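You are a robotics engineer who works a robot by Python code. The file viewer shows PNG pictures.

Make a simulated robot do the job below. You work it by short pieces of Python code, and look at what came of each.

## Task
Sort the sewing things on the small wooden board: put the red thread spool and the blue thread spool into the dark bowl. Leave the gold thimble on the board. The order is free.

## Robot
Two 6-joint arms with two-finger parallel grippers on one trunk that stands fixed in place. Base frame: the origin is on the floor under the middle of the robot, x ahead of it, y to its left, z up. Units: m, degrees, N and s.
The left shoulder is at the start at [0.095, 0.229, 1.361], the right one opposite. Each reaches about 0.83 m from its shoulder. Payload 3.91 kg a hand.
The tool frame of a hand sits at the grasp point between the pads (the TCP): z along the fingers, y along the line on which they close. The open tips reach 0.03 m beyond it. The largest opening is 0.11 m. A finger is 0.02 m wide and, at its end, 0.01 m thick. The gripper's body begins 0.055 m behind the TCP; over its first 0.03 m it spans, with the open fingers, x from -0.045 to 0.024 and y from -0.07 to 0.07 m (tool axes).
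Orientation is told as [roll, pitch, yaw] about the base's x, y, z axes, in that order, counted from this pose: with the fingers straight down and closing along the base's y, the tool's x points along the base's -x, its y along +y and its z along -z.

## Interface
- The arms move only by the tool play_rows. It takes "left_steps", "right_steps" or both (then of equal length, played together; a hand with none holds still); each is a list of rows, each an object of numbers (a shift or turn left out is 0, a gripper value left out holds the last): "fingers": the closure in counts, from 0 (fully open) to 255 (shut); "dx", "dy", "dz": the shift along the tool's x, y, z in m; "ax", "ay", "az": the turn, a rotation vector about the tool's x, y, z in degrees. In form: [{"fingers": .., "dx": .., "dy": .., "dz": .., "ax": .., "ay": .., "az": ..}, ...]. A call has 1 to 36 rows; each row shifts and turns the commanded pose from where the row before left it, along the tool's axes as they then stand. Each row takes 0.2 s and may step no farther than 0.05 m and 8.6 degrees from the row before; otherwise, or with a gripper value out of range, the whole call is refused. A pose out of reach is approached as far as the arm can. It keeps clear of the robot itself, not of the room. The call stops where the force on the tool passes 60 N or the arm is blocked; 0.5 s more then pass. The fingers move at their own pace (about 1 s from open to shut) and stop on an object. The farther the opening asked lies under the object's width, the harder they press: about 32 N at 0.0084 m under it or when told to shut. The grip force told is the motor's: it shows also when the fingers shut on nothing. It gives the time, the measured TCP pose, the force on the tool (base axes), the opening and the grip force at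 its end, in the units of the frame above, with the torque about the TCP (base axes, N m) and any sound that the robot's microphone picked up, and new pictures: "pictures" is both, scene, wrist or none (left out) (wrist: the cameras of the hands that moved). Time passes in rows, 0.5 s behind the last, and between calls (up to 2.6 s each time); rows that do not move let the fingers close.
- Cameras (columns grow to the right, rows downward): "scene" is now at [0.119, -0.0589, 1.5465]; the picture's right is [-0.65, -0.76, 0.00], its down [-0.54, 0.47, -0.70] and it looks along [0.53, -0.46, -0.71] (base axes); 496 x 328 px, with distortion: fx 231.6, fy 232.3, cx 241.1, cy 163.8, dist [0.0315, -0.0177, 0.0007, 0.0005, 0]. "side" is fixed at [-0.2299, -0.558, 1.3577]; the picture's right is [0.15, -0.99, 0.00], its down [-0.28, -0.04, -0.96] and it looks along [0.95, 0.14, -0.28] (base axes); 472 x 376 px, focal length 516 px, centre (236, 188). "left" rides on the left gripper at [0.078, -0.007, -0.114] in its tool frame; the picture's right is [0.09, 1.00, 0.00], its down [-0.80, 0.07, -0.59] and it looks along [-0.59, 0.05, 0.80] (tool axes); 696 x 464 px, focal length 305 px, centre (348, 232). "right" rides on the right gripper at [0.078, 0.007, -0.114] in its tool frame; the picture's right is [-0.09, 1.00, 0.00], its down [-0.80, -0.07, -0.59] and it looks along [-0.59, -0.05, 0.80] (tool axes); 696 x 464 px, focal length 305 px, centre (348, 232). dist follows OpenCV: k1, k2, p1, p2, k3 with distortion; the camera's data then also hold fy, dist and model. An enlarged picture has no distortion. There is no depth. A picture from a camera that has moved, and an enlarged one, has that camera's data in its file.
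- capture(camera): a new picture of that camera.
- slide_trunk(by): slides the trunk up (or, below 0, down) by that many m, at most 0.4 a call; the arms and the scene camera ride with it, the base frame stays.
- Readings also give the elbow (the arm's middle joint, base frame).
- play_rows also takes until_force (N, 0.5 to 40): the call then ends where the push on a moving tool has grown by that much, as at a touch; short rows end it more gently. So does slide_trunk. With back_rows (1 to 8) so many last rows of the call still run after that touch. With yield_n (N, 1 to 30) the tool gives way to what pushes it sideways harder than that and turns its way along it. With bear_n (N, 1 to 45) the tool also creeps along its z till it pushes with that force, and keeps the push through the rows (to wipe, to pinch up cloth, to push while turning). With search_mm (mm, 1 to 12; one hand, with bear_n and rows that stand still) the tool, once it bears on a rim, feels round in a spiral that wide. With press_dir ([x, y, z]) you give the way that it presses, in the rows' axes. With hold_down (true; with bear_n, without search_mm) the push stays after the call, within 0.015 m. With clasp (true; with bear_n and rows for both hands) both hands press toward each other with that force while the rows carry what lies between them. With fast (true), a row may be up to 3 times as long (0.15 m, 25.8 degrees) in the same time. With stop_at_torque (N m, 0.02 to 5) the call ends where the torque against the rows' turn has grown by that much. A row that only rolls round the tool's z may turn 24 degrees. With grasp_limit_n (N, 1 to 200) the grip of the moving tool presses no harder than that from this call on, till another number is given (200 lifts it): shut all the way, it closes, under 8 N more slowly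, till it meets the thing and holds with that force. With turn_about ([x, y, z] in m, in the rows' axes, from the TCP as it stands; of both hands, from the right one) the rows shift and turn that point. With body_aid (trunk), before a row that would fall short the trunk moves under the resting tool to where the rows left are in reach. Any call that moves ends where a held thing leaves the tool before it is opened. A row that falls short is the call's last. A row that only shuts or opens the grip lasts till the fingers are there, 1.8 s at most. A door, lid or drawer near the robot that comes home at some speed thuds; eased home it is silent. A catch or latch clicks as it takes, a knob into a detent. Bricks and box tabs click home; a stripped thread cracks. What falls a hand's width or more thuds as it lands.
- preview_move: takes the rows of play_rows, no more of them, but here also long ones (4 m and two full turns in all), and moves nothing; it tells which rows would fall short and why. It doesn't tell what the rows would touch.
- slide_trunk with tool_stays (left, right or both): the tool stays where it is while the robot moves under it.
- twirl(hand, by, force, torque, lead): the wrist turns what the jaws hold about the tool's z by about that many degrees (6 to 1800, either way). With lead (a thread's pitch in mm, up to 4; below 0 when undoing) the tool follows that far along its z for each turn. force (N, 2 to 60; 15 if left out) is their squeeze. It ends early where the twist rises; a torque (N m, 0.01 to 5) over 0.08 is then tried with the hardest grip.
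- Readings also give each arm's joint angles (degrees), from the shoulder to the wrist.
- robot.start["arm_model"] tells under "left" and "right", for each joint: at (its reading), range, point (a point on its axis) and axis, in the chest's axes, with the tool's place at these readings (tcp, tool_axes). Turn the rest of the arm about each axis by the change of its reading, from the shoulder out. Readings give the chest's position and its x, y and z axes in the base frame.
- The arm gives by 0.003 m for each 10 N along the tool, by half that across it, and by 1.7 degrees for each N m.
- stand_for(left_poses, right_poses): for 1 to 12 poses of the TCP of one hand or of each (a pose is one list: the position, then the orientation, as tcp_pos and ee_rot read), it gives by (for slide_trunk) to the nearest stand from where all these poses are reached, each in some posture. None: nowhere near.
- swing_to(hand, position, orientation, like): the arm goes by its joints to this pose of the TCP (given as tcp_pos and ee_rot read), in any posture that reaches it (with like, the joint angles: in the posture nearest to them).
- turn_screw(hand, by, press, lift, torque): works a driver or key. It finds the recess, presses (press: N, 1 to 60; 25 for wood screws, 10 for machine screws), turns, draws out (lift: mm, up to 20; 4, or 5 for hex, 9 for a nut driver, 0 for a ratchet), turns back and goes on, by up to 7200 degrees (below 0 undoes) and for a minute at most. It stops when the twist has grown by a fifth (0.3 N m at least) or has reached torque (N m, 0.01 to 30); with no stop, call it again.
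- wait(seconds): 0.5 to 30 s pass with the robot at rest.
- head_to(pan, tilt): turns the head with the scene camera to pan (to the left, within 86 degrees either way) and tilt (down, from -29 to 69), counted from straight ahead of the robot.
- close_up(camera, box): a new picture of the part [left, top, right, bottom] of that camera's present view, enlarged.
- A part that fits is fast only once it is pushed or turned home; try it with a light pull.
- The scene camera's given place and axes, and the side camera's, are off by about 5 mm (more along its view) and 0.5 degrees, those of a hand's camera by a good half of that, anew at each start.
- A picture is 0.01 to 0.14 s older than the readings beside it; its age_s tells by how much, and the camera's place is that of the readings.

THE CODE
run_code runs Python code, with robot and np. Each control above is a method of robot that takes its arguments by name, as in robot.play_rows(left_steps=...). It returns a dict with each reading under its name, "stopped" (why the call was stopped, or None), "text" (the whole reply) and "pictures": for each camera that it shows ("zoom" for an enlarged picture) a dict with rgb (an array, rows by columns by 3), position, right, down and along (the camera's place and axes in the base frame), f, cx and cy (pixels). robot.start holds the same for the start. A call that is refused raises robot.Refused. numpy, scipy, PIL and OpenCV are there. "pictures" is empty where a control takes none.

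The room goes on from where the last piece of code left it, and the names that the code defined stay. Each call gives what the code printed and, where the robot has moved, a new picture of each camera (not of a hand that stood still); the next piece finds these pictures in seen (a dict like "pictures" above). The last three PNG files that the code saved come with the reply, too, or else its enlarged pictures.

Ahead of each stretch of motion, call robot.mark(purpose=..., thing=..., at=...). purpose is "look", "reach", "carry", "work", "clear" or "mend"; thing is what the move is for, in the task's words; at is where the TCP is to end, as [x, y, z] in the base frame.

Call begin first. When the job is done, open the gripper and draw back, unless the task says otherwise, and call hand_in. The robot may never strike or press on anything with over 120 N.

Request:
begin()

```text
The code runs in /workdir/runs/start0.
t: 0.0
left_tcp_pos: [0.5947, -0.1043, 1.408]
left_ee_rot: [0.2, 0.2, -0.1]
left_force: [0.0, -1.4, -0.2]
left_ft_torque: [-0.01, 0.01, 0.03]
left_opening: 0.11
left_gripper_force: 0.0
left_joint angles: [121.5, -9.5, 0.0, 1.6, 27.8, -112.7, 33.9]
left_elbow: [0.3575, 0.0466, 1.503]
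right_tcp_pos: [0.3195, -0.3844, 1.3144]
right_ee_rot: [0.0, 0.0, 0.0]
right_force: [0.4, -0.1, -0.5]
right_ft_torque: [-0.03, 0.0, -0.02]
right_opening: 0.1101
right_gripper_force: 0.1
right_joint angles: [22.4, 113.8, 0.0, 128.4, -57.8, 92.6, -139.8]
right_elbow: [0.0808, -0.5544, 1.4811]
trunk travel left (down, up): [-0.831, 0.109]
chest position: [0.005, -0.0044, 1.335]
chest axes: [[1.0, -0.0002, -0.0036], [0.0002, 1.0, 0.0028], [0.0036, -0.0028, 1.0]]
head pan, tilt: [-40.7, 45.2]
at 0 s; pictures: scene, right, left, side
```

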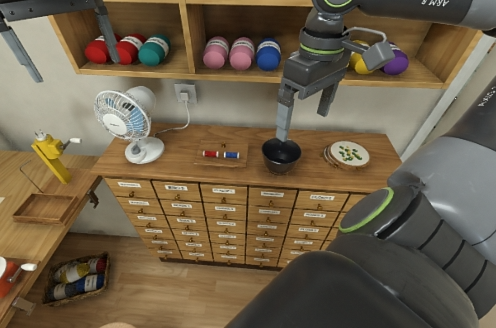

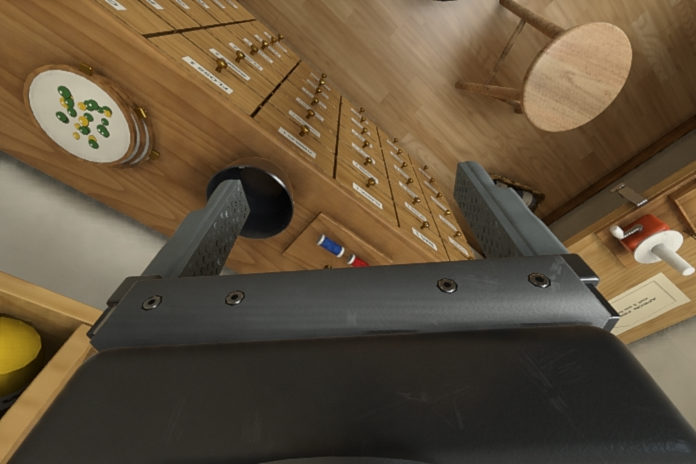

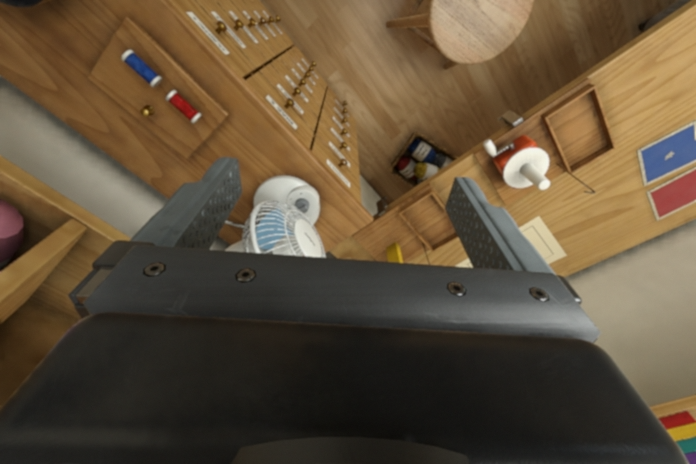

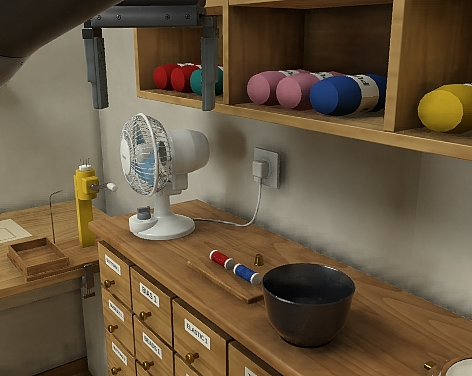

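```python
import numpy as np, json
from PIL import Image
print(robot.start.keys())
for k,p in robot.start['pictures'].items():
    print(k,{a:(b if a!='rgb' else b.shape) for a,b in p.items()})
print(robot.start['arm_model'])
Z={}
def zoom(cam,box,name):
    r=robot.close_up(camera=cam,box=box)
    p=r['pictures']['zoom']
    Z[name]=p
    Image.fromarray(p['rgb']).save(name+'.png')
    print(name,{a:(b if a!='rgb' else b.shape) for a,b in p.items()})
    return p
zoom('scene',[185,115,315,195],'sc1')
zoom('side',[175,225,375,365],'sd1')
zoom('left',[70,0,250,170],'lf1')
```

```text
dict_keys(['stopped', 'text', 't', 'left_tcp_pos', 'left_ee_rot', 'left_force', 'left_ft_torque', 'left_opening', 'left_gripper_force', 'left_joint angles', 'left_elbow', 'right_tcp_pos', 'right_ee_rot', 'right_force', 'right_ft_torque', 'right_opening', 'right_gripper_force', 'right_joint angles', 'right_elbow', 'trunk travel left (down, up)', 'chest position', 'chest axes', 'head pan, tilt', 'pictures', 'arm_model'])
scene {'position': array([ 0.119 , -0.0589,  1.5465]), 'right': array([-6.522e-01, -7.581e-01,  3.000e-04]), 'down': array([-0.5407,  0.465 , -0.701 ]), 'along': array([ 0.5313, -0.4574, -0.7131]), 'f': 231.6, 'cx': 241.1, 'cy': 163.8, 'fy': 232.3, 'dist': array([ 0.0315, -0.0177,  0.0007,  0.0005,  0.    ]), 'model': 'radial', 'age_s': 0.105, 'rgb': (328, 496, 3)}
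right {'position': array([ 0.2425, -0.3783,  1.4272]), 'right': array([ 8.740e-02,  9.962e-01, -5.000e-04]), 'down': array([ 0.8014, -0.07  ,  0.5941]), 'along': array([ 0.5918, -0.0524, -0.8045]), 'f': 305.3, 'cx': 348.0, 'cy': 232.0, 'age_s': 0.126, 'rgb': (464, 696, 3)}
left {'position': array([ 0.5175, -0.1103,  1.5214]), 'right': array([-0.0879,  0.9962,  0.0027]), 'down': array([0.8027, 0.0692, 0.5923]), 'along': array([ 0.5898,  0.0542, -0.8057]), 'f': 305.3, 'cx': 348.0, 'cy': 232.0, 'age_s': 0.098, 'rgb': (464, 696, 3)}
side {'position': array([-0.2299, -0.558 ,  1.3577]), 'right': array([ 0.1494, -0.9888,  0.    ]), 'down': array([-0.2796, -0.0423, -0.9592]), 'along': array([ 0.9484,  0.1433, -0.2828]), 'f': 516.5, 'cx': 236.0, 'cy': 188.0, 'age_s': 0.128, 'rgb': (376, 472, 3)}
{'left': {'at': [121.45, -9.53, 0.0, 1.59, 27.83, -112.65, 33.95], 'range': [[-66.0, 170.0], [-23.0, 147.0], [0.0, 0.0], [2.0, 144.0], [-164.0, 164.0], [-115.0, 115.0], [-172.0, 172.0]], 'point': [[0.0752, 0.1687, 0.0], [0.0898, 0.2322, 0.0254], [0.1716, 0.1788, 0.0639], [0.352, 0.05, 0.1702], [0.4338, 0.0061, 0.1901], [0.5845, -0.0953, 0.2668], [0.5847, -0.0955, 0.2118]], 'axis': [[0.0009, -0.9696, -0.2447], [-0.5248, -0.2088, 0.8252], [0.0, 0.0, 0.0], [-0.3434, -0.8352, -0.4296], [-0.7641, 0.5144, -0.3893], [-0.5586, -0.8294, 0.0004], [-0.0036, 0.0028, 1.0]], 'slides': [False, False, False, False, False, False, False], 'tcp': [0.5851, -0.0959, 0.0768], 'tool_axes': [[-1.0, 0.0002, -0.0036], [0.0002, 1.0, -0.0028], [0.0036, -0.0028, -1.0]]}, 'right': {'at': [22.44, 113.77, 0.0, 128.39, -57.77, 92.63, -139.83], 'range': [[-66.0, 170.0], [-23.0, 147.0], [0.0, 0.0], [2.0, 144.0], [-164.0, 164.0], [-115.0, 115.0], [-172.0, 172.0]], 'point': [[0.0752, -0.1613, 0.0009], [0.0818, -0.231, 0.0024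], [0.075, -0.3273, 0.0437], [0.0778, -0.5501, 0.1475], [0.1591, -0.5035, 0.1628], [0.3096, -0.3764, 0.1722], [0.31, -0.3767, 0.1172]], 'axis': [[-0.0009, -0.9682, 0.2501], [-0.9229, -0.0955, -0.3729], [0.0, 0.0, 0.0], [-0.3796, 0.3869, 0.8404], [0.7632, 0.6444, 0.0481], [-0.6448, 0.7643, -0.0085], [0.0071, -0.0051, -1.0]], 'slides': [False, False, False, False, False, False, False], 'tcp': [0.3109, -0.3774, -0.0177], 'tool_axes': [[-1.0, 0.0003, -0.0071], [0.0004, 1.0, -0.0051], [0.0071, -0.0051, -1.0]]}}
sc1 {'position': array([ 0.119 , -0.0589,  1.5465]), 'right': array([-6.522e-01, -7.581e-01,  3.000e-04]), 'down': array([-0.5407,  0.465 , -0.701 ]), 'along': array([ 0.5313, -0.4574, -0.7131]), 'f': 885.9, 'cx': 214.2, 'cy': 195.6, 'age_s': 0.105, 'rgb': (324, 496, 3)}
sd1 {'position': array([-0.2299, -0.558 ,  1.3577]), 'right': array([ 0.1494, -0.9888,  0.    ]), 'down': array([-0.2796, -0.0423, -0.9592]), 'along': array([ 0.9484,  0.1433, -0.2828]), 'f': 1219.0, 'cx': 144.0, 'cy': -64.5, 'age_s': 0.128, 'rgb': (376, 472, 3)}
lf1 {'position': array([ 0.5175, -0.1103,  1.5214]), 'right': array([-0.0879,  0.9962,  0.0027]), 'down': array([0.8027, 0.0692, 0.5923]), 'along': array([ 0.5898,  0.0542, -0.8057]), 'f': 833.4, 'cx': 861.1, 'cy': 633.2, 'age_s': 0.098, 'rgb': (464, 696, 3)}
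at 0 s; pictures: sc1.png, sd1.png, lf1.png
```

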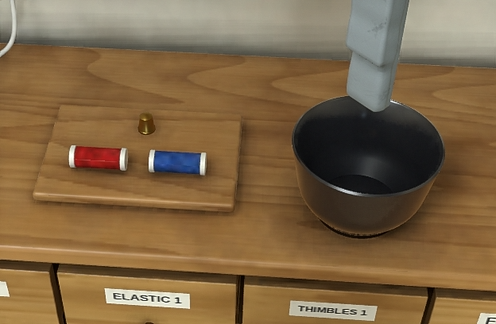

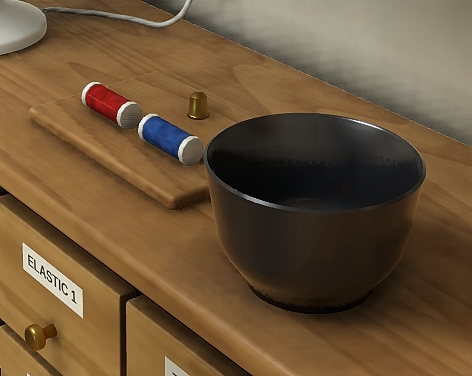

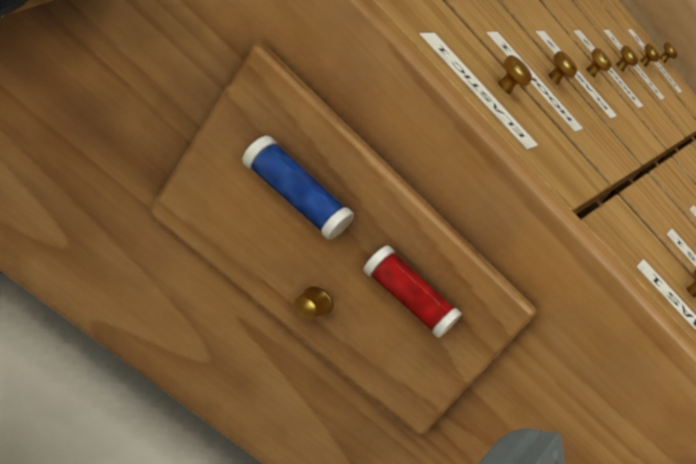

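```python
zoom('scene',[188,128,271,183],'sc2')
zoom('side',[195,240,280,308],'sd2')
zoom('right',[190,145,400,285],'rt1')
```

```text
sc2 {'position': array([ 0.119 , -0.0589,  1.5465]), 'right': array([-6.522e-01, -7.581e-01,  3.000e-04]), 'down': array([-0.5407,  0.465 , -0.701 ]), 'along': array([ 0.5313, -0.4574, -0.7131]), 'f': 1370.9, 'cx': 316.6, 'cy': 211.1, 'age_s': 0.105, 'rgb': (324, 496, 3)}
sd2 {'position': array([-0.2299, -0.558 ,  1.3577]), 'right': array([ 0.1494, -0.9888,  0.    ]), 'down': array([-0.2796, -0.0423, -0.9592]), 'along': array([ 0.9484,  0.1433, -0.2828]), 'f': 2856.1, 'cx': 227.7, 'cy': -287.5, 'age_s': 0.128, 'rgb': (376, 472, 3)}
rt1 {'position': array([ 0.2425, -0.3783,  1.4272]), 'right': array([ 8.740e-02,  9.962e-01, -5.000e-04]), 'down': array([ 0.8014, -0.07  ,  0.5941]), 'along': array([ 0.5918, -0.0524, -0.8045]), 'f': 1011.9, 'cx': 523.7, 'cy': 288.3, 'age_s': 0.126, 'rgb': (464, 696, 3)}
at 0 s; pictures: sc2.png, sd2.png, rt1.png
```

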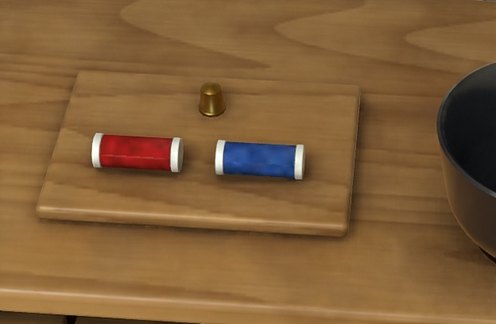

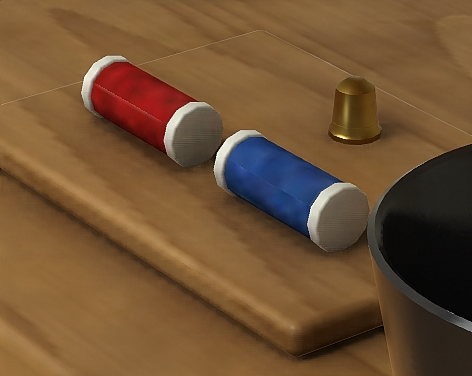

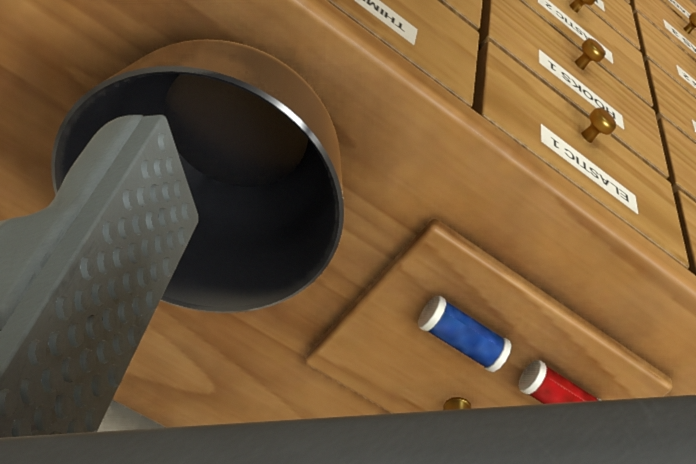

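```python
def ray(p,u,v):
    d=p['along']+p['right']*(u-p['cx'])/p['f']+p['down']*(v-p['cy'])/p.get('fy',p['f'])
    return np.array(p['position']),d/np.linalg.norm(d)
def proj(p,X):
    d=np.array(X)-p['position']
    z=d@p['along']
    return np.array([p['cx']+p['f']*(d@p['right'])/z,p['cy']+p.get('fy',p['f'])*(d@p['down'])/z]).T
def tri(obs):
    A=np.zeros((3,3));b=np.zeros(3);rs=[]
    for n,(u,v) in obs.items():
        o,d=ray(Z[n],u,v);M=np.eye(3)-np.outer(d,d);A+=M;b+=M@o;rs.append((o,M))
    X=np.linalg.solve(A,b)
    return X,[round(1000*np.linalg.norm(M@(X-o)),1) for o,M in rs]
def onz(p,u,v,z):
    o,d=ray(p,u,v);return o+d*(z-o[2])/d[2]
np.set_printoptions(precision=4,suppress=True)
P={
'red':dict(sc2=(137,152),sd2=(152,111),lf1=(412,291)),
'blue':dict(sc2=(260,160),sd2=(291,190),lf1=(298,187),rt1=(464,333)),
'redL':dict(sc2=(93,150),lf1=(450,325)),
'redR':dict(sc2=(181,155),sd2=(197,134),lf1=(376,258),rt1=(530,377)),
'blueL':dict(sc2=(217,157.5),lf1=(339,225),rt1=(501,355)),
'blueR':dict(sc2=(303,162),sd2=(341,218),lf1=(256,150),rt1=(430,312)),
'thimble':dict(sc2=(211,100),sd2=(355,110),lf1=(314,302)),
'bFR':dict(sc2=(346,229),sd2=(295,330),lf1=(258,45),rt1=(437,224)),
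'bFL':dict(sc2=(38,210),lf1=(534,311),rt1=(670,382)),
'bBL':dict(sc2=(79,72),sd2=(260,31),lf1=(424,432)),
'bBR':dict(sc2=(359,87),lf1=(153,210),rt1=(308,360)),
}
T={}
for k,o in P.items():
    T[k],e=tri(o);print(k,T[k],e)
for c in ['red','blue']:
    d=T[c+'L']-T[c+'R'];print(c,np.linalg.norm(d),np.degrees(np.arctan2(d[1],d[0])))
```

```text
red [ 0.688  -0.394   0.9374] [np.float64(2.0), np.float64(2.5), np.float64(0.6)]
blue [ 0.6314 -0.4503  0.9379] [np.float64(1.3), np.float64(2.1), np.float64(0.3), np.float64(1.7)]
redL [ 0.7084 -0.3739  0.9389] [np.float64(0.8), np.float64(0.8)]
redR [ 0.6689 -0.4128  0.9388] [np.float64(2.8), np.float64(2.5), np.float64(0.6), np.float64(2.9)]
blueL [ 0.6499 -0.4295  0.9412] [np.float64(1.4), np.float64(0.6), np.float64(1.0)]
blueR [ 0.6124 -0.4693  0.9384] [np.float64(2.2), np.float64(2.1), np.float64(0.4), np.float64(2.2)]
thimble [ 0.7016 -0.4639  0.9349] [np.float64(1.7), np.float64(0.9), np.float64(1.0)]
bFR [ 0.5595 -0.4595  0.9243] [np.float64(2.3), np.float64(0.7), np.float64(0.7), np.float64(2.1)]
bFL [ 0.698  -0.3215  0.9248] [np.float64(2.1), np.float64(1.8), np.float64(0.6)]
bBL [ 0.7951 -0.417   0.9242] [np.float64(3.1), np.float64(1.6), np.float64(1.8)]
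bBR [ 0.655  -0.556   0.9264] [np.float64(2.4), np.float64(1.5), np.float64(1.3)]
red 0.055541906061442624 44.55781735875992
blue 0.054764319697170154 46.74435801333995
at 0 s; pictures: none, as the robot has not moved
```

```python
from scipy.optimize import least_squares
rim={'sc1':[(293,140),(300,118),(325,101),(420,112),(439,133),(444,155),(435,177),(405,194),(370,197),(335,188),(305,168)],
'sd1':[(204,158),(215,138),(250,120),(310,113),(370,123),(410,144),(426,170),(412,192),(370,207),(320,212),(270,205),(225,186)],
'rt1':[(53,170),(65,120),(100,86),(170,67),(240,81),(300,122),(335,175),(343,220),(325,270),(285,300),(230,311),(175,304)]}
def res(x):
    r=[]
    for n,pts in rim.items():
        for u,v in pts:
            X=onz(Z[n],u,v,x[2]);r.append(np.linalg.norm(X[:2]-x[:2])-x[3])
    return r
s=least_squares(res,[0.5,-0.57,1.0,0.07]);print(s.x,np.round(np.array(s.fun)*1000,1))
bowl=s.x
for n in rim:
    def r1(x):
        return [np.linalg.norm(onz(Z[n],u,v,bowl[2])[:2]-x[:2])-x[2] for u,v in rim[n]]
    print(n,least_squares(r1,[.5,-.57,.07]).x)
zoom('scene',[40,0,330,190],'sc3')
zoom('side',[100,0,472,296],'sd3')
zoom('scene',[250,0,496,165],'sc4')
```

```text
[ 0.4869 -0.5602  1.0001  0.0695] [-2.1 -1.5 -1.5  1.4  0.8  0.9  2.   1.9  1.1 -0.8 -1.4  1.4 -0.7 -1.6
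 -0.7 -0.6 -1.1  0.1 -0.2 -2.  -0.4  0.3  0.9 -0.1 -0.7 -1.4 -1.3 -1.
 -1.1 -0.2  1.2  2.5  2.5  1.7  1.7]
sc1 [ 0.4852 -0.561   0.0694]
sd1 [ 0.4865 -0.5598  0.0691]
rt1 [ 0.4888 -0.5602  0.0699]
sc3 {'position': array([ 0.119 , -0.0589,  1.5465]), 'right': array([-0.6522, -0.7581,  0.0003]), 'down': array([-0.5407,  0.465 , -0.701 ]), 'along': array([ 0.5313, -0.4574, -0.7131]), 'f': 399.3, 'cx': 343.4, 'cy': 279.1, 'age_s': 0.105, 'rgb': (324, 496, 3)}
sd3 {'position': array([-0.2299, -0.558 ,  1.3577]), 'right': array([ 0.1494, -0.9888,  0.    ]), 'down': array([-0.2796, -0.0423, -0.9592]), 'along': array([ 0.9484,  0.1433, -0.2828]), 'f': 655.4, 'cx': 172.6, 'cy': 238.5, 'age_s': 0.128, 'rgb': (376, 472, 3)}
sc4 {'position': array([ 0.119 , -0.0589,  1.5465]), 'right': array([-0.6522, -0.7581,  0.0003]), 'down': array([-0.5407,  0.465 , -0.701 ]), 'along': array([ 0.5313, -0.4574, -0.7131]), 'f': 456.7, 'cx': -8.8, 'cy': 321.7, 'age_s': 0.105, 'rgb': (324, 496, 3)}
at 0 s; pictures: sc3.png, sd3.png, sc4.png
```

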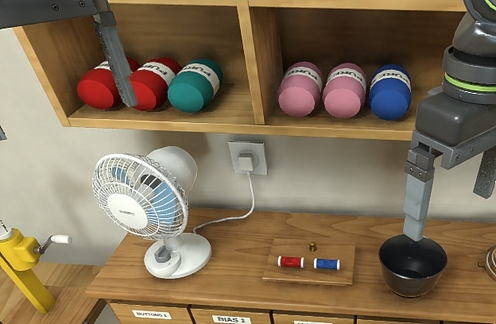

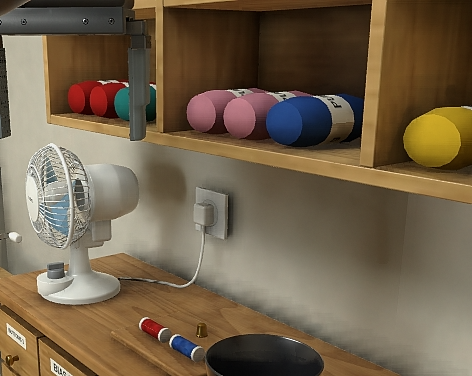

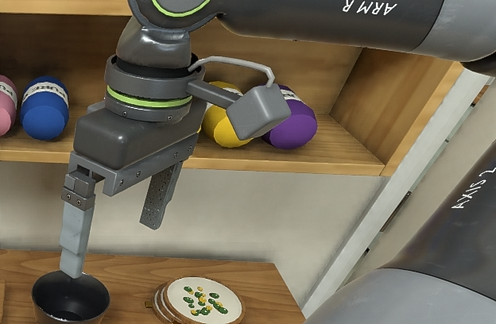

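```python
for k,o in {'shelfBL':dict(sc3=(64,126),sd3=(47,123)),'div1':dict(sc3=(259,124),sd3=(160,132)),
 'plug':dict(sc3=(245,162),sd3=(201,213)),'fanbase':dict(sc3=(178,256),sd3=(80,286)),'fanhub':dict(sc3=(127,211),sd3=(31,200)),
 'blueyarn':dict(sc3=(390,104),sd3=(287,122))}.items():
    X,e=tri(o);T[k]=X;print(k,X,e)
a=T['bFL']-T['bFR'];a[2]=0;a/=np.linalg.norm(a);print(np.degrees(np.arctan2(a[1],a[0])))
a=T['shelfBL']-T['div1'];a[2]=0;a/=np.linalg.norm(a);print(np.degrees(np.arctan2(a[1],a[0])))
zs=T['shelfBL'][2]
for n,pts in {'sc3':[(64,126),(250,134),(410,140)],'sd3':[(47,123),(250,162),(471,204)],'sc4':[(0,161),(200,169),(390,176)]}.items():
    print(n,[onz(Z[n],u,v,zs) for u,v in pts])
```

```text
shelfBL [ 0.9878 -0.1332  1.2189] [np.float64(4.8), np.float64(4.8)]
div1 [ 0.7363 -0.3938  1.2354] [np.float64(1.6), np.float64(1.6)]
plug [ 0.9143 -0.4384  1.0693] [np.float64(2.7), np.float64(2.7)]
fanbase [ 0.8854 -0.2149  0.9258] [np.float64(1.5), np.float64(1.5)]
fanhub [ 0.8407 -0.1492  1.1024] [np.float64(5.6), np.float64(5.6)]
blueyarn [ 0.596  -0.5755  1.2671] [np.float64(0.1), np.float64(0.1)]
44.90720924923275
46.02895551681719
sc3 [array([ 0.9997, -0.1365,  1.2189]), array([ 0.7481, -0.3798,  1.2189]), array([ 0.5459, -0.5801,  1.2189])]
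sd3 [array([ 0.9526, -0.1428,  1.2189]), array([ 0.5816, -0.5324,  1.2189]), array([ 0.3863, -0.7401,  1.2189])]
sc4 [array([ 0.617 , -0.5054,  1.2189]), array([ 0.4024, -0.7157,  1.2189]), array([ 0.2089, -0.9079,  1.2189])]
at 0 s; pictures: none, as the robot has not moved
```

```python
from scipy.spatial.transform import Rotation as Ro, Slerp
from scipy.interpolate import CubicSpline, PchipInterpolator
R0=np.diag([-1.,1,-1])
def Rof(e): return Ro.from_euler('xyz',e,degrees=True).as_matrix()@R0
def Eof(R): return Ro.from_matrix(R@R0).as_euler('xyz',degrees=True)
S=np.array([1,1,0])/2**.5; W=np.array([1,-1,0])/2**.5; U=np.array([0,0,1.])
def swz(X): return np.array([X@S,X@W,X[2]])
def Rg(yaw,tilt): return Rof([-tilt,0,yaw])
print(Rg(45,11))
def rows_from(p0,Ra,poses,fing=None):
    rows=[];p=np.array(p0,float);R=Ra
    for i,(q,Q) in enumerate(poses):
        d=R.T@(q-p);a=Ro.from_matrix(R.T@Q).as_rotvec(degrees=True)
        r=dict(dx=float(d[0]),dy=float(d[1]),dz=float(d[2]),ax=float(a[0]),ay=float(a[1]),az=float(a[2]))
        if fing is not None and fing[i] is not None: r['fingers']=int(round(fing[i]))
        rows.append(r);p=q;R=Q
    return rows
def ease(n):
    t=np.arange(1,n+1)/n;return t*t*(3-2*t)
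def line(p0,Ra,p1,Rb,n):
    sl=Slerp([0,1],Ro.from_matrix([Ra,Rb]))
    return [(np.array(p0)+(np.array(p1)-p0)*t,sl(t).as_matrix()) for t in ease(n)]
def cnt(o): return 255*(1-o/0.11)
last=robot.start
def cur(): return np.array(last['right_tcp_pos'],float),Rof(last['right_ee_rot'])
Rb=Rg(45.5,11)
def tcp_for(c,R,depth=0.0245): return c-R[:,2]*depth
gb=tcp_for(T['blue'],Rb);gr=tcp_for(T['red'],Rb)
pre=gb-Rb[:,2]*0.065
print(gb,gr,pre,swz(pre),swz(pre-Rb[:,2]*0.19))
p0,Ra=cur()
rows=rows_from(p0,Ra,line(p0,Ra,pre,Rb,15))
print(robot.preview_move(right_steps=rows)['text'])
bw=np.array([bowl[0],bowl[1],0.965])
rows2=rows_from(p0,Ra,[(pre,Rb),(gb,Rb),(pre+U*.03,Rb),(bw+U*.1,Rb),(bw,Rb),(bw+U*.1,Rb),(gr-Rb[:,2]*.065,Rb),(gr,Rb)])
r=robot.preview_move(right_steps=rows2);print(r)
print(robot.stand_for(right_poses=[list(map(float,list(x)+list(Eof(Rb)))) for x in [pre,gb,gr,bw,bw+U*.1]])['text'])
```

```text
[[-0.7071 -0.6941  0.1349]
 [-0.7071  0.6941 -0.1349]
 [ 0.     -0.1908 -0.9816]]
[ 0.6281 -0.4471  0.962 ] [ 0.6847 -0.3907  0.9615] [ 0.6192 -0.4384  1.0258] [0.1279 0.7478 1.0258] [0.1276 0.7116 1.2123]
right hand would fall short: row 6, 7, 8, 9, 10, 11, 12, 13, 14 (row 6: joint 6 at its end (1 is at the shoulder); short by 0.037 m and 4.0 degrees; another posture of the arm reaches the last pose; with body_aid the robot looks for a place from which the rows are in reach)
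{'stopped': None, 'text': 'right hand would fall short: row 1, 2, 3, 4, 5, 6, 7, 8 (row 1: joint 2, 6 at its end (1 is at the shoulder); short by 0.313 m and 35.0 degrees; another posture of the arm reaches the last pose; with body_aid the robot looks for a place from which the rows are in reach)', 'right hand would fall short': 'row 1, 2, 3, 4, 5, 6, 7, 8 (row 1: joint 2, 6 at its end (1 is at the shoulder); short by 0.313 m and 35.0 degrees; another posture of the arm reaches the last pose; with body_aid the robot looks for a place from which the rows are in reach)', 'pictures': {}}
by: -0.1
at 0 s; pictures: scene, side
```

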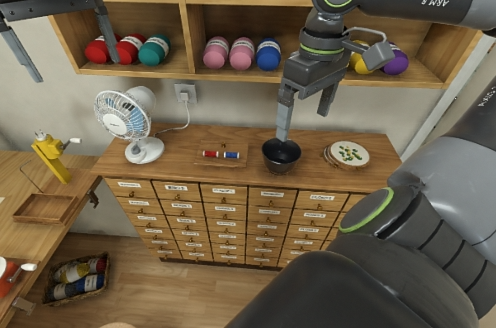

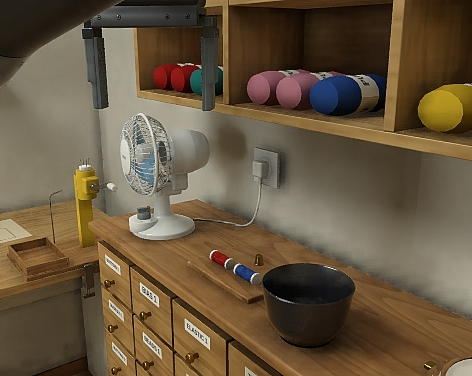

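```python
AM=robot.start['arm_model']
C0=np.array(robot.start['chest position']);CA=np.array(robot.start['chest axes']).T
def fk(q,hand='right',dz=0,C=None,A=None):
    m=AM[hand];R=np.eye(3);t=np.zeros(3);pts=[]
    for i in range(7):
        a=np.array(m['axis'][i]);p=np.array(m['point'][i]);pts.append(R@p+t)
        if np.linalg.norm(a)<.5: continue
        Ri=Ro.from_rotvec(a/np.linalg.norm(a)*np.radians(q[i]-m['at'][i])).as_matrix()
        t=R@(p-Ri@p)+t;R=R@Ri
    C=(C0 if C is None else C)+U*dz;A=CA if A is None else A
    return A@(R@np.array(m['tcp'])+t)+C,A@R@np.array(m['tool_axes']).T,np.array([A@p+C for p in pts])
idx=[0,1,3,4,5,6]
def ik(p,R,q0,hand='right',dz=0,lim=True):
    rg=np.array(AM[hand]['range'])[idx]
    def f(x):
        q=np.zeros(7);q[idx]=x;pp,RR,_=fk(q,hand,dz)
        return np.r_[pp-p,0.2*Ro.from_matrix(RR@R.T).as_rotvec()]
    x0=np.array(q0,float)[idx]
    s=least_squares(f,np.clip(x0,rg[:,0]+.01,rg[:,1]-.01),bounds=(rg[:,0],rg[:,1]),max_nfev=60) if lim else least_squares(f,x0,max_nfev=60)
    q=np.zeros(7);q[idx]=s.x;return q,np.linalg.norm(s.fun)
qs=np.array(AM['right']['at']);print(fk(qs))
rng=np.random.default_rng(0)
def allik(p,R,hand='right',dz=0,n=14):
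    rg=np.array(AM[hand]['range']);out=[]
    for i in range(n):
        q,e=ik(p,R,rng.uniform(rg[:,0],rg[:,1]),hand,dz)
        if e<1e-3 and not any(np.abs(q-o).max()<2 for o in out): out.append(q)
    return out
np.set_printoptions(precision=3,suppress=True,linewidth=160)
for dz in [0,-.1,-.2]:
    for nm,p in [('pre',pre),('gr',gr),('bw',bw)]:
        for q in allik(p,Rb,dz=dz): print(dz,nm,q.round(0),fk(q,dz=dz)[2][3])
q=qs
for p,R in line(p0,Ra,pre,Rb,15):
    q,e=ik(p,R,q,lim=False);print(q.round(0),round(e,4))
```

```text
(array([ 0.3158, -0.3818,  1.3151]), array([[-1.    ,  0.0006,  0.0035],
       [ 0.0005,  1.    , -0.0023],
       [-0.0035, -0.0023, -1.    ]]), array([[ 0.0802, -0.1657,  1.3352],
       [ 0.0868, -0.2354,  1.3365],
       [ 0.0801, -0.3318,  1.3775],
       [ 0.0832, -0.5549,  1.4807],
       [ 0.1646, -0.5084,  1.4958],
       [ 0.3151, -0.3813,  1.505 ],
       [ 0.3153, -0.3815,  1.45  ]]))
0 pre [  39.   32.    0.   70.   22. -103.  -49.] [ 0.316 -0.398  1.126]
0 pre [  39.   32.    0.   70. -158.  103.  131.] [ 0.316 -0.398  1.126]
0 gr [ 50.  22.   0.  42.  12. -85. -51.] [ 0.37  -0.333  1.15 ]
0 bw [  14.   50.    0.   81. -138.   89.  130.] [ 0.174 -0.501  1.125]
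0 bw [ 14.  50.   0.  81.  42. -89. -50.] [ 0.174 -0.501  1.125]
-0.1 pre [  46.   36.    0.   75. -154.  115.  133.] [ 0.34  -0.414  1.069]
-0.1 pre [  46.   36.    0.   75.   26. -115.  -47.] [ 0.34  -0.414  1.069]
-0.1 gr [  53.   26.    0.   55.   15. -101.  -49.] [ 0.379 -0.348  1.072]
-0.1 bw [ 18.  60.   0.  89.  52. -99. -44.] [ 0.18  -0.534  1.078]
-0.1 bw [  18.   60.    0.   89. -128.   99.  136.] [ 0.18  -0.534  1.078]
-0.2 gr [  60.   29.    0.   58.   16. -112.  -50.] [ 0.399 -0.355  1.018]
-0.2 gr [  60.   29.    0.   58. -164.  112.  130.] [ 0.399 -0.355  1.018]
-0.2 bw [  26.   68.    0.   91.   61. -108.  -41.] [ 0.196 -0.552  1.034]
-0.2 bw [  26.   68.    0.   91. -119.  108.  139.] [ 0.196 -0.553  1.034]
-0.2 bw [-49. 145.   0.  86. 145. -37. -57.] [ 0.252 -0.457  1.338]
[  17.  119.    0.  127.  -57.   87. -145.] 0.0
[  10.  125.    0.  126.  -56.   79. -150.] 0.0
[   1.  131.    0.  124.  -55.   69. -157.] 0.0
[  -9.  139.    0.  122.  -52.   59. -165.] 0.0
[ -19.  146.    0.  118.  -48.   49. -174.] 0.0
[ -28.  152.    0.  114.  -41.   40. -184.] 0.0
[ -38.  158.    0.  108.  -32.   34. -196.] 0.0
[ -46.  163.    0.  102.  -22.   30. -208.] 0.0
[ -54.  168.    0.   95.  -12.   28. -220.] 0.0
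[ -61.  171.    0.   87.   -4.   28. -230.] 0.0
[ -67.  174.    0.   80.    2.   29. -238.] 0.0
[ -72.  176.    0.   72.    6.   31. -243.] 0.0
[ -77.  177.    0.   66.    9.   32. -246.] 0.0
[ -80.  178.    0.   61.   10.   34. -248.] 0.0
[ -81.  178.    0.   59.   11.   34. -249.] 0.0
at 0 s; pictures: none, as the robot has not moved
```

```python
def Rg(yaw,tilt): return Rof([tilt,0,yaw-180])
Rb=Rg(45.5,11);print(Rb)
for dz in [-.2,-.24,-.28]:
    q=qs;print('dz',dz)
    for p,R in line(p0+U*dz,Ra,pre,Rb,8):
        q,e=ik(p,R,q,dz=dz,lim=False);print(q.round(0),round(e,4))
    for nm,p in [('gb',gb),('above',bw+U*.1),('bw',bw),('prer',gr-Rb[:,2]*.065),('gr',gr)]:
        q,e=ik(p,Rb,q,dz=dz,lim=False);J=fk(q,dz=dz)[2];print(nm,q.round(0),round(e,4),'elbow',swz(J[3]),'wrist',swz(J[5]))
```

```text
[[ 0.701  0.7    0.136]
 [ 0.713 -0.688 -0.134]
 [ 0.     0.191 -0.982]]
dz -0.2
[  13.  123.    0.  125.  -55.   82. -142.] 0.0
[   1.  134.    0.  120.  -51.   68. -136.] 0.0
[ -13.  144.    0.  113.  -42.   55. -125.] 0.0
[ -25.  154.    0.  103.  -30.   47. -112.] 0.0
[-37. 161.   0.  92. -19.  44. -96.] 0.0
[-46. 167.   0.  80. -11.  46. -80.] 0.0
[-53. 170.   0.  70.  -6.  49. -67.] 0.0
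[-56. 171.   0.  65.  -5.  51. -62.] 0.0
gb [-65. 173.   0.  62.  -0.  46. -64.] 0.0 elbow [0.029 0.492 1.293] wrist [0.128 0.724 1.148]
above [-33. 142.   0.  84. -40.  54. -55.] 0.0 elbow [-0.182  0.472  1.368] wrist [-0.052  0.704  1.251]
bw [-49. 145.   0.  86. -35.  37. -57.] 0.0 elbow [-0.145  0.502  1.338] wrist [-0.052  0.704  1.151]
prer [-65. 180.   0.  48.   2.  61. -59.] 0.0 elbow [0.068 0.469 1.29 ] wrist [0.207 0.712 1.212]
gr [-73. 181.   0.  43.   5.  57. -60.] 0.0 elbow [0.076 0.484 1.245] wrist [0.207 0.724 1.148]
dz -0.24
[  13.  123.    0.  125.  -55.   82. -142.] 0.0
[   1.  134.    0.  120.  -50.   69. -136.] 0.0
[ -11.  144.    0.  112.  -41.   57. -126.] 0.0
[ -23.  154.    0.  102.  -30.   51. -112.] 0.0
[-34. 161.   0.  91. -19.  49. -96.] 0.0
[-43. 166.   0.  78. -12.  51. -79.] 0.0
[-50. 170.   0.  68.  -8.  55. -66.] 0.0
[-53. 171.   0.  63.  -6.  57. -61.] 0.0
gb [-61. 172.   0.  62.  -3.  51. -63.] 0.0 elbow [0.02  0.485 1.273] wrist [0.128 0.724 1.148]
above [-29. 142.   0.  81. -40.  60. -56.] 0.0 elbow [-0.187  0.462  1.338] wrist [-0.052  0.704  1.251]
bw [-42. 143.   0.  86. -38.  44. -55.] 0.0 elbow [-0.164  0.489  1.312] wrist [-0.052  0.704  1.151]
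prer [-62. 179.   0.  45.   1.  66. -59.] 0.0 elbow [0.062 0.465 1.263] wrist [0.207 0.712 1.212]
gr [-69. 180.   0.  43.   4.  61. -59.] 0.0 elbow [0.07  0.48  1.225] wrist [0.207 0.724 1.148]
dz -0.28
[  13.  123.    0.  125.  -55.   82. -142.] 0.0
[   2.  135.    0.  119.  -49.   70. -137.] 0.0
[ -10.  145.    0.  111.  -40.   60. -126.] 0.0
[ -21.  154.    0.  100.  -29.   54. -112.] 0.0
[-31. 161.   0.  88. -19.  53. -96.] 0.0
[-40. 166.   0.  76. -13.  56. -79.] 0.0
[-47. 169.   0.  65.  -9.  60. -66.] 0.0
[-50. 170.   0.  60.  -7.  63. -61.] 0.0
gb [-57. 171.   0.  60.  -4.  56. -63.] 0.0 elbow [0.012 0.478 1.25 ] wrist [0.128 0.724 1.148]
above [-26. 143.   0.  77. -38.  66. -58.] 0.0 elbow [-0.187  0.452  1.307] wrist [-0.052  0.704  1.251]
bw [-36. 142.   0.  85. -40.  50. -55.] 0.0 elbow [-0.177  0.477  1.283] wrist [-0.052  0.704  1.151]
prer [-60. 179.   0.  40.   1.  73. -59.] 0.0 elbow [0.058 0.463 1.231] wrist [0.207 0.712 1.212]
gr [-67. 180.   0.  41.   3.  66. -59.] 0.0 elbow [0.065 0.476 1.2  ] wrist [0.207 0.724 1.148]
at 0 s; pictures: none, as the robot has not moved
```

```python
def Rg(yaw,tilt,lean=0): return Rof([tilt,0,yaw-180])@Ro.from_euler('y',lean,degrees=True).as_matrix()
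qd=np.array([39,32,0,70,-158,103,-49.])
for dz in [0,-.05]:
  for tilt,lean in [(11,-12),(11,0),(11,12),(14,-10)]:
    R=Rg(45.5,tilt,lean);print('dz',dz,'tilt',tilt,'lean',lean,swz(R[:,2]))
    gb=tcp_for(T['blue'],R);gr=tcp_for(T['red'],R)
    for nm,p in [('pre',gb-R[:,2]*.08),('gb',gb),('above',bw+U*.09),('bw',bw),('prer',gr-R[:,2]*.065),('gr',gr)]:
        q,e=ik(p,R,qd,dz=dz,lim=False);J=fk(q,dz=dz)[2];print('  ',nm,q.round(0),round(e,4),'elbow',swz(J[3]),'wrist',swz(J[5]))
```

```text
dz 0 tilt 11 lean -12 [-0.206  0.188 -0.96 ]
   pre [  46.   26.    0.   62. -174.  109.  -51.] 0.0 elbow [-0.001  0.503  1.143] wrist [0.189 0.709 1.221]
   gb [  44.   25.    0.   50. -174.   95.  -51.] 0.0 elbow [-0.007  0.496  1.13 ] wrist [0.172 0.725 1.144]
   above [  23.   52.    0.   86. -145.  111.  -48.] 0.0 elbow [-0.207  0.507  1.151] wrist [-0.013  0.705  1.237]
   bw [  19.   45.    0.   79. -153.  100.  -51.] 0.0 elbow [-0.194  0.48   1.11 ] wrist [-0.013  0.705  1.147]
   prer [  58.   19.    0.   39. -180.   97.  -48.] 0.0 elbow [0.071 0.497 1.188] wrist [0.265 0.712 1.206]
   gr [  60.   19.    0.   22. -180.   82.  -48.] 0.0 elbow [0.077 0.499 1.198] wrist [0.252 0.725 1.143]
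dz 0 tilt 11 lean 0 [ 0.002  0.191 -0.982]
   pre [  39.   33.    0.   72. -157.  105.  -48.] 0.0 elbow [-0.059  0.508  1.129] wrist [0.128 0.709 1.227]
   gb [  38.   29.    0.   59. -161.   91.  -52.] 0.0 elbow [-0.05   0.496  1.116] wrist [0.128 0.724 1.148]
   above [  17.   59.    0.   88. -129.   98.  -44.] 0.0 elbow [-0.249  0.502  1.172] wrist [-0.052  0.704  1.241]
   bw [  14.   50.    0.   81. -138.   89.  -50.] 0.0 elbow [-0.232  0.477  1.125] wrist [-0.052  0.704  1.151]
   prer [  49.   24.    0.   56. -166.   98.  -49.] 0.0 elbow [0.017 0.501 1.15 ] wrist [0.207 0.712 1.212]
   gr [  50.   22.    0.   42. -168.   85.  -51.] 0.0 elbow [0.026 0.497 1.149] wrist [0.207 0.724 1.148]
dz 0 tilt 11 lean 12 [ 0.21   0.185 -0.96 ]
   pre [  32.   40.    0.   78. -141.   96.  -46.] 0.0 elbow [-0.12   0.508  1.126] wrist [0.066 0.71  1.221]
   gb [  33.   34.    0.   64. -147.   84.  -53.] 0.0 elbow [-0.09   0.495  1.109] wrist [0.083 0.725 1.144]
   above [  11.   65.    0.   88. -114.   84.  -46.] 0.0 elbow [-0.286  0.493  1.195] wrist [-0.092  0.705  1.237]
   bw [  10.   55.    0.   81. -123.   78.  -52.] 0.0 elbow [-0.264  0.471  1.14 ] wrist [-0.092  0.705  1.147]
   prer [  41.   29.    0.   66. -152.   93.  -48.] 0.0 elbow [-0.037  0.504  1.129] wrist [0.149 0.713 1.206]
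   gr [  43.   26.    0.   52. -155.   81.  -52.] 0.0 elbow [-0.015  0.496  1.127] wrist [0.163 0.725 1.143]
dz 0 tilt 14 lean -10 [-0.172  0.24  -0.956]
   pre [  43.   26.    0.   68. -173.  108.  -49.] 0.0 elbow [-0.014  0.497  1.128] wrist [0.179 0.694 1.219]
   gb [  41.   25.    0.   56. -174.   94.  -50.] 0.0 elbow [-0.019  0.489  1.118] wrist [0.165 0.713 1.143]
   above [  20.   54.    0.   89. -144.  107.  -45.] 0.0 elbow [-0.22   0.503  1.152] wrist [-0.019  0.695  1.236]
   bw [  17.   46.    0.   82. -152.   96.  -49.] 0.0 elbow [-0.205  0.475  1.109] wrist [-0.019  0.695  1.146]
   prer [  54.   19.    0.   48. -180.   99.  -47.] 0.0 elbow [0.056 0.49  1.163] wrist [0.256 0.698 1.204]
   gr [  54.   19.    0.   34. -180.   85.  -47.] 0.0 elbow [0.059 0.491 1.167] wrist [0.245 0.714 1.142]
dz -0.05 tilt 11 lean -12 [-0.206  0.188 -0.96 ]
   pre [  50.   28.    0.   65. -173.  115.  -52.] 0.0 elbow [0.002 0.515 1.112] wrist [0.189 0.709 1.221]
   gb [  45.   27.    0.   57. -173.  103.  -52.] 0.0 elbow [-0.011  0.505  1.09 ] wrist [0.172 0.725 1.144]
   above [  26.   56.    0.   89. -141.  116.  -46.] 0.0 elbow [-0.21   0.522  1.126] wrist [-0.013  0.705  1.237]
   bw [  21.   49.    0.   84. -149.  106.  -49.] 0.0 elbow [-0.203  0.495  1.081] wrist [-0.013  0.705  1.147]
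   prer [  60.   20.    0.   44. -179.  105.  -49.] 0.0 elbow [0.07  0.504 1.15 ] wrist [0.265 0.712 1.206]
   gr [  58.   20.    0.   35. -179.   94.  -49.] 0.0 elbow [0.065 0.502 1.14 ] wrist [0.252 0.725 1.143]
dz -0.05 tilt 11 lean 0 [ 0.002  0.191 -0.982]
   pre [  43.   35.    0.   75. -155.  111.  -47.] 0.0 elbow [-0.056  0.522  1.1  ] wrist [0.128 0.709 1.227]
   gb [  40.   32.    0.   65. -159.   99.  -50.] 0.0 elbow [-0.053  0.507  1.079] wrist [0.128 0.724 1.148]
   above [  20.   63.    0.   90. -124.  103.  -42.] 0.0 elbow [-0.253  0.515  1.151] wrist [-0.052  0.704  1.241]
   bw [  16.   55.    0.   85. -133.   95.  -47.] 0.0 elbow [-0.243  0.491  1.1  ] wrist [-0.052  0.704  1.151]
   prer [  52.   25.    0.   60. -165.  105.  -48.] 0.0 elbow [0.019 0.512 1.117] wrist [0.207 0.712 1.212]
   gr [  50.   24.    0.   50. -166.   93.  -50.] 0.0 elbow [0.022 0.504 1.107] wrist [0.207 0.724 1.148]
dz -0.05 tilt 11 lean 12 [ 0.21   0.185 -0.96 ]
   pre [  36.   43.    0.   81. -138.  102.  -44.] 0.0 elbow [-0.12   0.524  1.098] wrist [0.066 0.71  1.221]
   gb [  35.   36.    0.   70. -144.   91.  -50.] 0.0 elbow [-0.096  0.507  1.074] wrist [0.083 0.725 1.144]
   above [  14.   70.    0.   90. -109.   87.  -43.] 0.0 elbow [-0.292  0.504  1.178] wrist [-0.092  0.705  1.237]
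   bw [  10.   60.    0.   85. -119.   81.  -48.] 0.0 elbow [-0.277  0.483  1.119] wrist [-0.092  0.705  1.147]
   prer [  44.   31.    0.   70. -150.   99.  -46.] 0.0 elbow [-0.035  0.517  1.097] wrist [0.149 0.713 1.206]
   gr [  44.   28.    0.   58. -153.   89.  -50.] 0.0 elbow [-0.019  0.506  1.088] wrist [0.163 0.725 1.143]
dz -0.05 tilt 14 lean -10 [-0.172  0.24  -0.956]
   pre [  46.   28.    0.   71. -172.  115.  -50.] 0.0 elbow [-0.011  0.51   1.098] wrist [0.179 0.694 1.219]
   gb [  43.   27.    0.   62. -173.  102.  -51.] 0.0 elbow [-0.022  0.5    1.079] wrist [0.165 0.714 1.143]
   above [  24.   58.    0.   91. -139.  112.  -44.] 0.0 elbow [-0.223  0.518  1.128] wrist [-0.019  0.695  1.236]
   bw [  18.   50.    0.   86. -148.  103.  -47.] 0.0 elbow [-0.215  0.49   1.081] wrist [-0.019  0.695  1.146]
   prer [  56.   20.    0.   53. -179.  106.  -48.] 0.0 elbow [0.058 0.499 1.128] wrist [0.256 0.698 1.204]
   gr [  54.   20.    0.   43. -179.   95.  -48.] 0.0 elbow [0.052 0.497 1.119] wrist [0.245 0.714 1.142]
at 0 s; pictures: none, as the robot has not moved
```

```python
Rb=Rg(45.5,10,8)
gb=tcp_for(T['blue'],Rb);gr=tcp_for(T['red'],Rb)
pre=gb-Rb[:,2]*0.075
qe,e=ik(pre,Rb,qd);print(qe,e,pre,Eof(Rb))
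path=[]
for t in np.linspace(0,1,21):
    q=qs+(qe-qs)*t;p,R,J=fk(q);path.append((p,R))
    pts=np.array([p+R@np.array(v) for v in [(0,.065,.03),(0,-.065,.03),(.024,.07,-.055),(.024,-.07,-.055),(-.045,.07,-.085),(-.045,-.07,-.085),(.024,.07,-.085),(.1,0,-.114)]])
    print(round(t,2),'tcp',swz(p),'z',swz(R[:,2]),'elbow',swz(J[3]),'wrist',swz(J[5]),'maxw',swz(pts[np.argmax(pts@W)]),'minz',pts[:,2].min().round(3))
```

```text
[  35.224   37.199    0.      74.628 -145.85    99.032  -47.221] 1.1386185982358415e-14 [ 0.609 -0.448  1.035] [  10.096    7.878 -133.102]
0.0 tcp [-0.047  0.493  1.315] z [ 0.001  0.004 -1.   ] elbow [-0.334  0.451  1.481] wrist [-0.047  0.492  1.505] maxw [-0.065  0.574  1.4  ] minz 1.285
0.05 tcp [-0.038  0.517  1.314] z [ 0.059  0.039 -0.998] elbow [-0.333  0.463  1.461] wrist [-0.049  0.509  1.504] maxw [-0.069  0.592  1.401] minz 1.283
0.1 tcp [-0.031  0.54   1.313] z [ 0.112  0.072 -0.991] elbow [-0.332  0.474  1.441] wrist [-0.052  0.526  1.501] maxw [-0.074  0.61   1.398] minz 1.279
0.15 tcp [-0.024  0.563  1.31 ] z [ 0.161  0.103 -0.982] elbow [-0.328  0.485  1.42 ] wrist [-0.054  0.543  1.496] maxw [-0.079  0.626  1.394] minz 1.274
0.2 tcp [-0.017  0.585  1.306] z [ 0.203  0.132 -0.97 ] elbow [-0.324  0.494  1.4  ] wrist [-0.056  0.56   1.49 ] maxw [-0.084  0.641  1.387] minz 1.268
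0.25 tcp [-0.011  0.607  1.301] z [ 0.24   0.159 -0.958] elbow [-0.318  0.503  1.379] wrist [-0.057  0.577  1.483] maxw [-0.088  0.654  1.378] minz 1.259
0.3 tcp [-0.005  0.629  1.294] z [ 0.27   0.183 -0.945] elbow [-0.311  0.511  1.359] wrist [-0.057  0.594  1.473] maxw [-0.092  0.667  1.367] minz 1.25
0.35 tcp [0.    0.649 1.285] z [ 0.294  0.205 -0.934] elbow [-0.302  0.518  1.338] wrist [-0.056  0.61   1.463] maxw [-0.094  0.677  1.353] minz 1.238
0.4 tcp [0.005 0.668 1.275] z [ 0.311  0.224 -0.924] elbow [-0.292  0.524  1.318] wrist [-0.054  0.626  1.45 ] maxw [0.037 0.7   1.385] minz 1.225
0.45 tcp [0.011 0.687 1.262] z [ 0.323  0.24  -0.916] elbow [-0.281  0.529  1.298] wrist [-0.05   0.641  1.436] maxw [0.034 0.724 1.373] minz 1.211
0.5 tcp [0.017 0.703 1.248] z [ 0.328  0.253 -0.91 ] elbow [-0.268  0.533  1.279] wrist [-0.046  0.655  1.421] maxw [0.03  0.746 1.358] minz 1.195
0.55 tcp [0.023 0.718 1.232] z [ 0.329  0.262 -0.908] elbow [-0.255  0.536  1.26 ] wrist [-0.04   0.668  1.405] maxw [0.028 0.765 1.341] minz 1.178
0.6 tcp [0.029 0.731 1.214] z [ 0.324  0.267 -0.908] elbow [-0.24   0.538  1.242] wrist [-0.032  0.68   1.387] maxw [0.025 0.782 1.322] minz 1.16
0.65 tcp [0.037 0.742 1.195] z [ 0.315  0.268 -0.911] elbow [-0.224  0.538  1.225] wrist [-0.023  0.691  1.368] maxw [0.024 0.797 1.3  ] minz 1.141
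0.7 tcp [0.045 0.751 1.174] z [ 0.301  0.265 -0.916] elbow [-0.208  0.538  1.208] wrist [-0.012  0.7    1.348] maxw [0.024 0.808 1.277] minz 1.121
0.75 tcp [0.054 0.757 1.152] z [ 0.283  0.258 -0.924] elbow [-0.191  0.536  1.192] wrist [0.001 0.708 1.328] maxw [0.094 0.817 1.148] minz 1.101
0.8 tcp [0.065 0.761 1.129] z [ 0.261  0.247 -0.933] elbow [-0.173  0.533  1.177] wrist [0.015 0.714 1.307] maxw [0.097 0.824 1.123] minz 1.08
0.85 tcp [0.076 0.762 1.106] z [ 0.236  0.233 -0.944] elbow [-0.155  0.529  1.163] wrist [0.031 0.717 1.285] maxw [0.101 0.828 1.097] minz 1.058
0.9 tcp [0.088 0.76  1.082] z [ 0.208  0.215 -0.954] elbow [-0.136  0.524  1.151] wrist [0.048 0.719 1.263] maxw [0.106 0.828 1.07 ] minz 1.037
0.95 tcp [0.1   0.755 1.058] z [ 0.176  0.194 -0.965] elbow [-0.116  0.518  1.139] wrist [0.067 0.718 1.242] maxw [0.112 0.824 1.043] minz 1.016
1.0 tcp [0.114 0.748 1.035] z [ 0.141  0.171 -0.975] elbow [-0.097  0.51   1.128] wrist [0.087 0.715 1.22 ] maxw [0.119 0.817 1.017] minz 0.994
at 0 s; pictures: none, as the robot has not moved
```

```python
def xyz(s,w,z): return S*s+W*w+U*z
HP=[(0,.065,.03),(0,-.065,.03),(.024,.07,-.055),(.024,-.07,-.055),(-.045,.07,-.085),(-.045,-.07,-.085),(.024,.07,-.085),(.105,.03,-.114),(.105,-.02,-.114)]
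for via in [xyz(.09,.66,1.09),xyz(.10,.68,1.07),xyz(.10,.64,1.10)]:
    qe,e=ik(via,Rb,qd);print('via',swz(via),qe.round(0),e)
    for t in np.linspace(0.3,1,8):
        q=qs+(qe-qs)*t;p,R,J=fk(q)
        pts=np.array([p+R@np.array(v) for v in HP])
        print('  ',round(t,2),'tcp',swz(p),'wrist',swz(J[5]),'maxw',swz(pts[np.argmax(pts@W)]),'minz',pts[:,2].min().round(3))
```

```text
via [0.09 0.66 1.09] [  28.   42.    0.  102. -137.  113.  -31.] 1.0915234313641292e-07
   0.3 tcp [-0.018  0.582  1.273] wrist [-0.046  0.557  1.459] maxw [-0.092  0.627  1.355] minz 1.236
   0.4 tcp [-0.006  0.607  1.254] wrist [-0.04   0.577  1.438] maxw [0.043 0.642 1.356] minz 1.212
   0.5 tcp [0.006 0.628 1.232] wrist [-0.031  0.593  1.414] maxw [0.04  0.675 1.336] minz 1.187
   0.6 tcp [0.02  0.645 1.207] wrist [-0.019  0.608  1.389] maxw [0.035 0.701 1.31 ] minz 1.16
   0.7 tcp [0.035 0.658 1.179] wrist [-0.004  0.619  1.361] maxw [0.031 0.72  1.281] minz 1.132
   0.8 tcp [0.052 0.664 1.15 ] wrist [0.015 0.626 1.333] maxw [0.029 0.729 1.248] minz 1.104
   0.9 tcp [0.07  0.665 1.12 ] wrist [0.038 0.629 1.304] maxw [0.091 0.732 1.106] minz 1.076
   1.0 tcp [0.09 0.66 1.09] wrist [0.063 0.628 1.275] maxw [0.095 0.729 1.072] minz 1.049
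via [0.1  0.68 1.07] [  29.   39.    0.   96. -141.  110.  -36.] 6.178065848970764e-15
   0.3 tcp [-0.014  0.594  1.276] wrist [-0.047  0.567  1.46 ] maxw [-0.091  0.637  1.355] minz 1.236
   0.4 tcp [-0.002  0.622  1.255] wrist [-0.042  0.589  1.438] maxw [0.044 0.656 1.36 ] minz 1.212
   0.5 tcp [0.011 0.647 1.231] wrist [-0.033  0.609  1.412] maxw [0.04  0.692 1.337] minz 1.184
   0.6 tcp [0.025 0.666 1.204] wrist [-0.02   0.625  1.384] maxw [0.036 0.721 1.309] minz 1.155
   0.7 tcp [0.041 0.68  1.173] wrist [-0.003  0.638  1.353] maxw [0.033 0.741 1.275] minz 1.124
   0.8 tcp [0.059 0.687 1.139] wrist [0.018 0.647 1.321] maxw [0.033 0.75  1.237] minz 1.092
   0.9 tcp [0.078 0.687 1.105] wrist [0.044 0.65  1.288] maxw [0.099 0.755 1.091] minz 1.061
   1.0 tcp [0.1  0.68 1.07] wrist [0.073 0.648 1.255] maxw [0.105 0.749 1.052] minz 1.029
via [0.1  0.64 1.1 ] [  28.   41.    0.  106. -136.  115.  -28.] 0.004933002335024664
   0.3 tcp [-0.018  0.576  1.27 ] wrist [-0.044  0.552  1.457] maxw [-0.091  0.621  1.352] minz 1.233
   0.4 tcp [-0.005  0.598  1.251] wrist [-0.037  0.569  1.436] maxw [0.046 0.633 1.352] minz 1.21
   0.5 tcp [0.008 0.617 1.229] wrist [-0.028  0.584  1.412] maxw [0.044 0.664 1.333] minz 1.185
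   0.6 tcp [0.024 0.632 1.205] wrist [-0.015  0.596  1.387] maxw [0.04  0.689 1.309] minz 1.159
   0.7 tcp [0.04  0.643 1.18 ] wrist [0.001 0.605 1.362] maxw [0.037 0.705 1.281] minz 1.132
   0.8 tcp [0.058 0.648 1.153] wrist [0.02  0.61  1.335] maxw [0.035 0.712 1.25 ] minz 1.106
   0.9 tcp [0.078 0.647 1.126] wrist [0.043 0.611 1.309] maxw [0.099 0.714 1.112] minz 1.082
   1.0 tcp [0.099 0.641 1.099] wrist [0.068 0.608 1.283] maxw [0.104 0.71  1.081] minz 1.058
at 0 s; pictures: none, as the robot has not moved
```

```python
via=xyz(.105,.665,1.062)
qe,e=ik(via,Rb,qd);print(qe,e)
L=lambda v:[float(x) for x in v]
robot.mark(purpose='reach',thing='blue thread spool',at=L(gb))
last=robot.swing_to(hand='right',position=L(via),orientation=L(Eof(Rb)),like=L(qe))
print(last['text'])
```

```text
[  27.435   37.501    0.      98.065 -142.167  110.457  -34.822] 1.1482073285685479e-08
t: 3.8
left_tcp_pos: [0.5965, -0.1038, 1.408]
left_ee_rot: [0.2, 0.3, -0.1]
left_force: [-0.3, -0.8, -0.3]
left_ft_torque: [-0.03, 0.0, 0.0]
left_opening: 0.11
left_gripper_force: 0.0
left_joint angles: [120.2, -9.7, 0.0, 4.3, 27.6, -114.1, 34.8]
left_elbow: [0.3631, 0.0481, 1.5007]
right_tcp_pos: [0.5456, -0.3963, 1.0611]
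right_ee_rot: [10.1, 7.7, -132.9]
right_force: [-0.3, -0.8, 0.4]
right_ft_torque: [-0.01, 0.0, 0.03]
right_opening: 0.1101
right_gripper_force: 0.1
right_joint angles: [26.9, 37.8, 0.0, 99.6, -141.8, 110.9, -34.2]
right_elbow: [0.2512, -0.4368, 1.1062]
trunk travel left (down, up): [-0.831, 0.109]
chest position: [0.0058, -0.0023, 1.3372]
chest axes: [[1.0, 0.0, -0.0046], [0.0, 1.0, 0.0024], [0.0046, -0.0024, 1.0]]
head pan, tilt: [-40.7, 45.2]
at 4 s; pictures: scene, right, side
```

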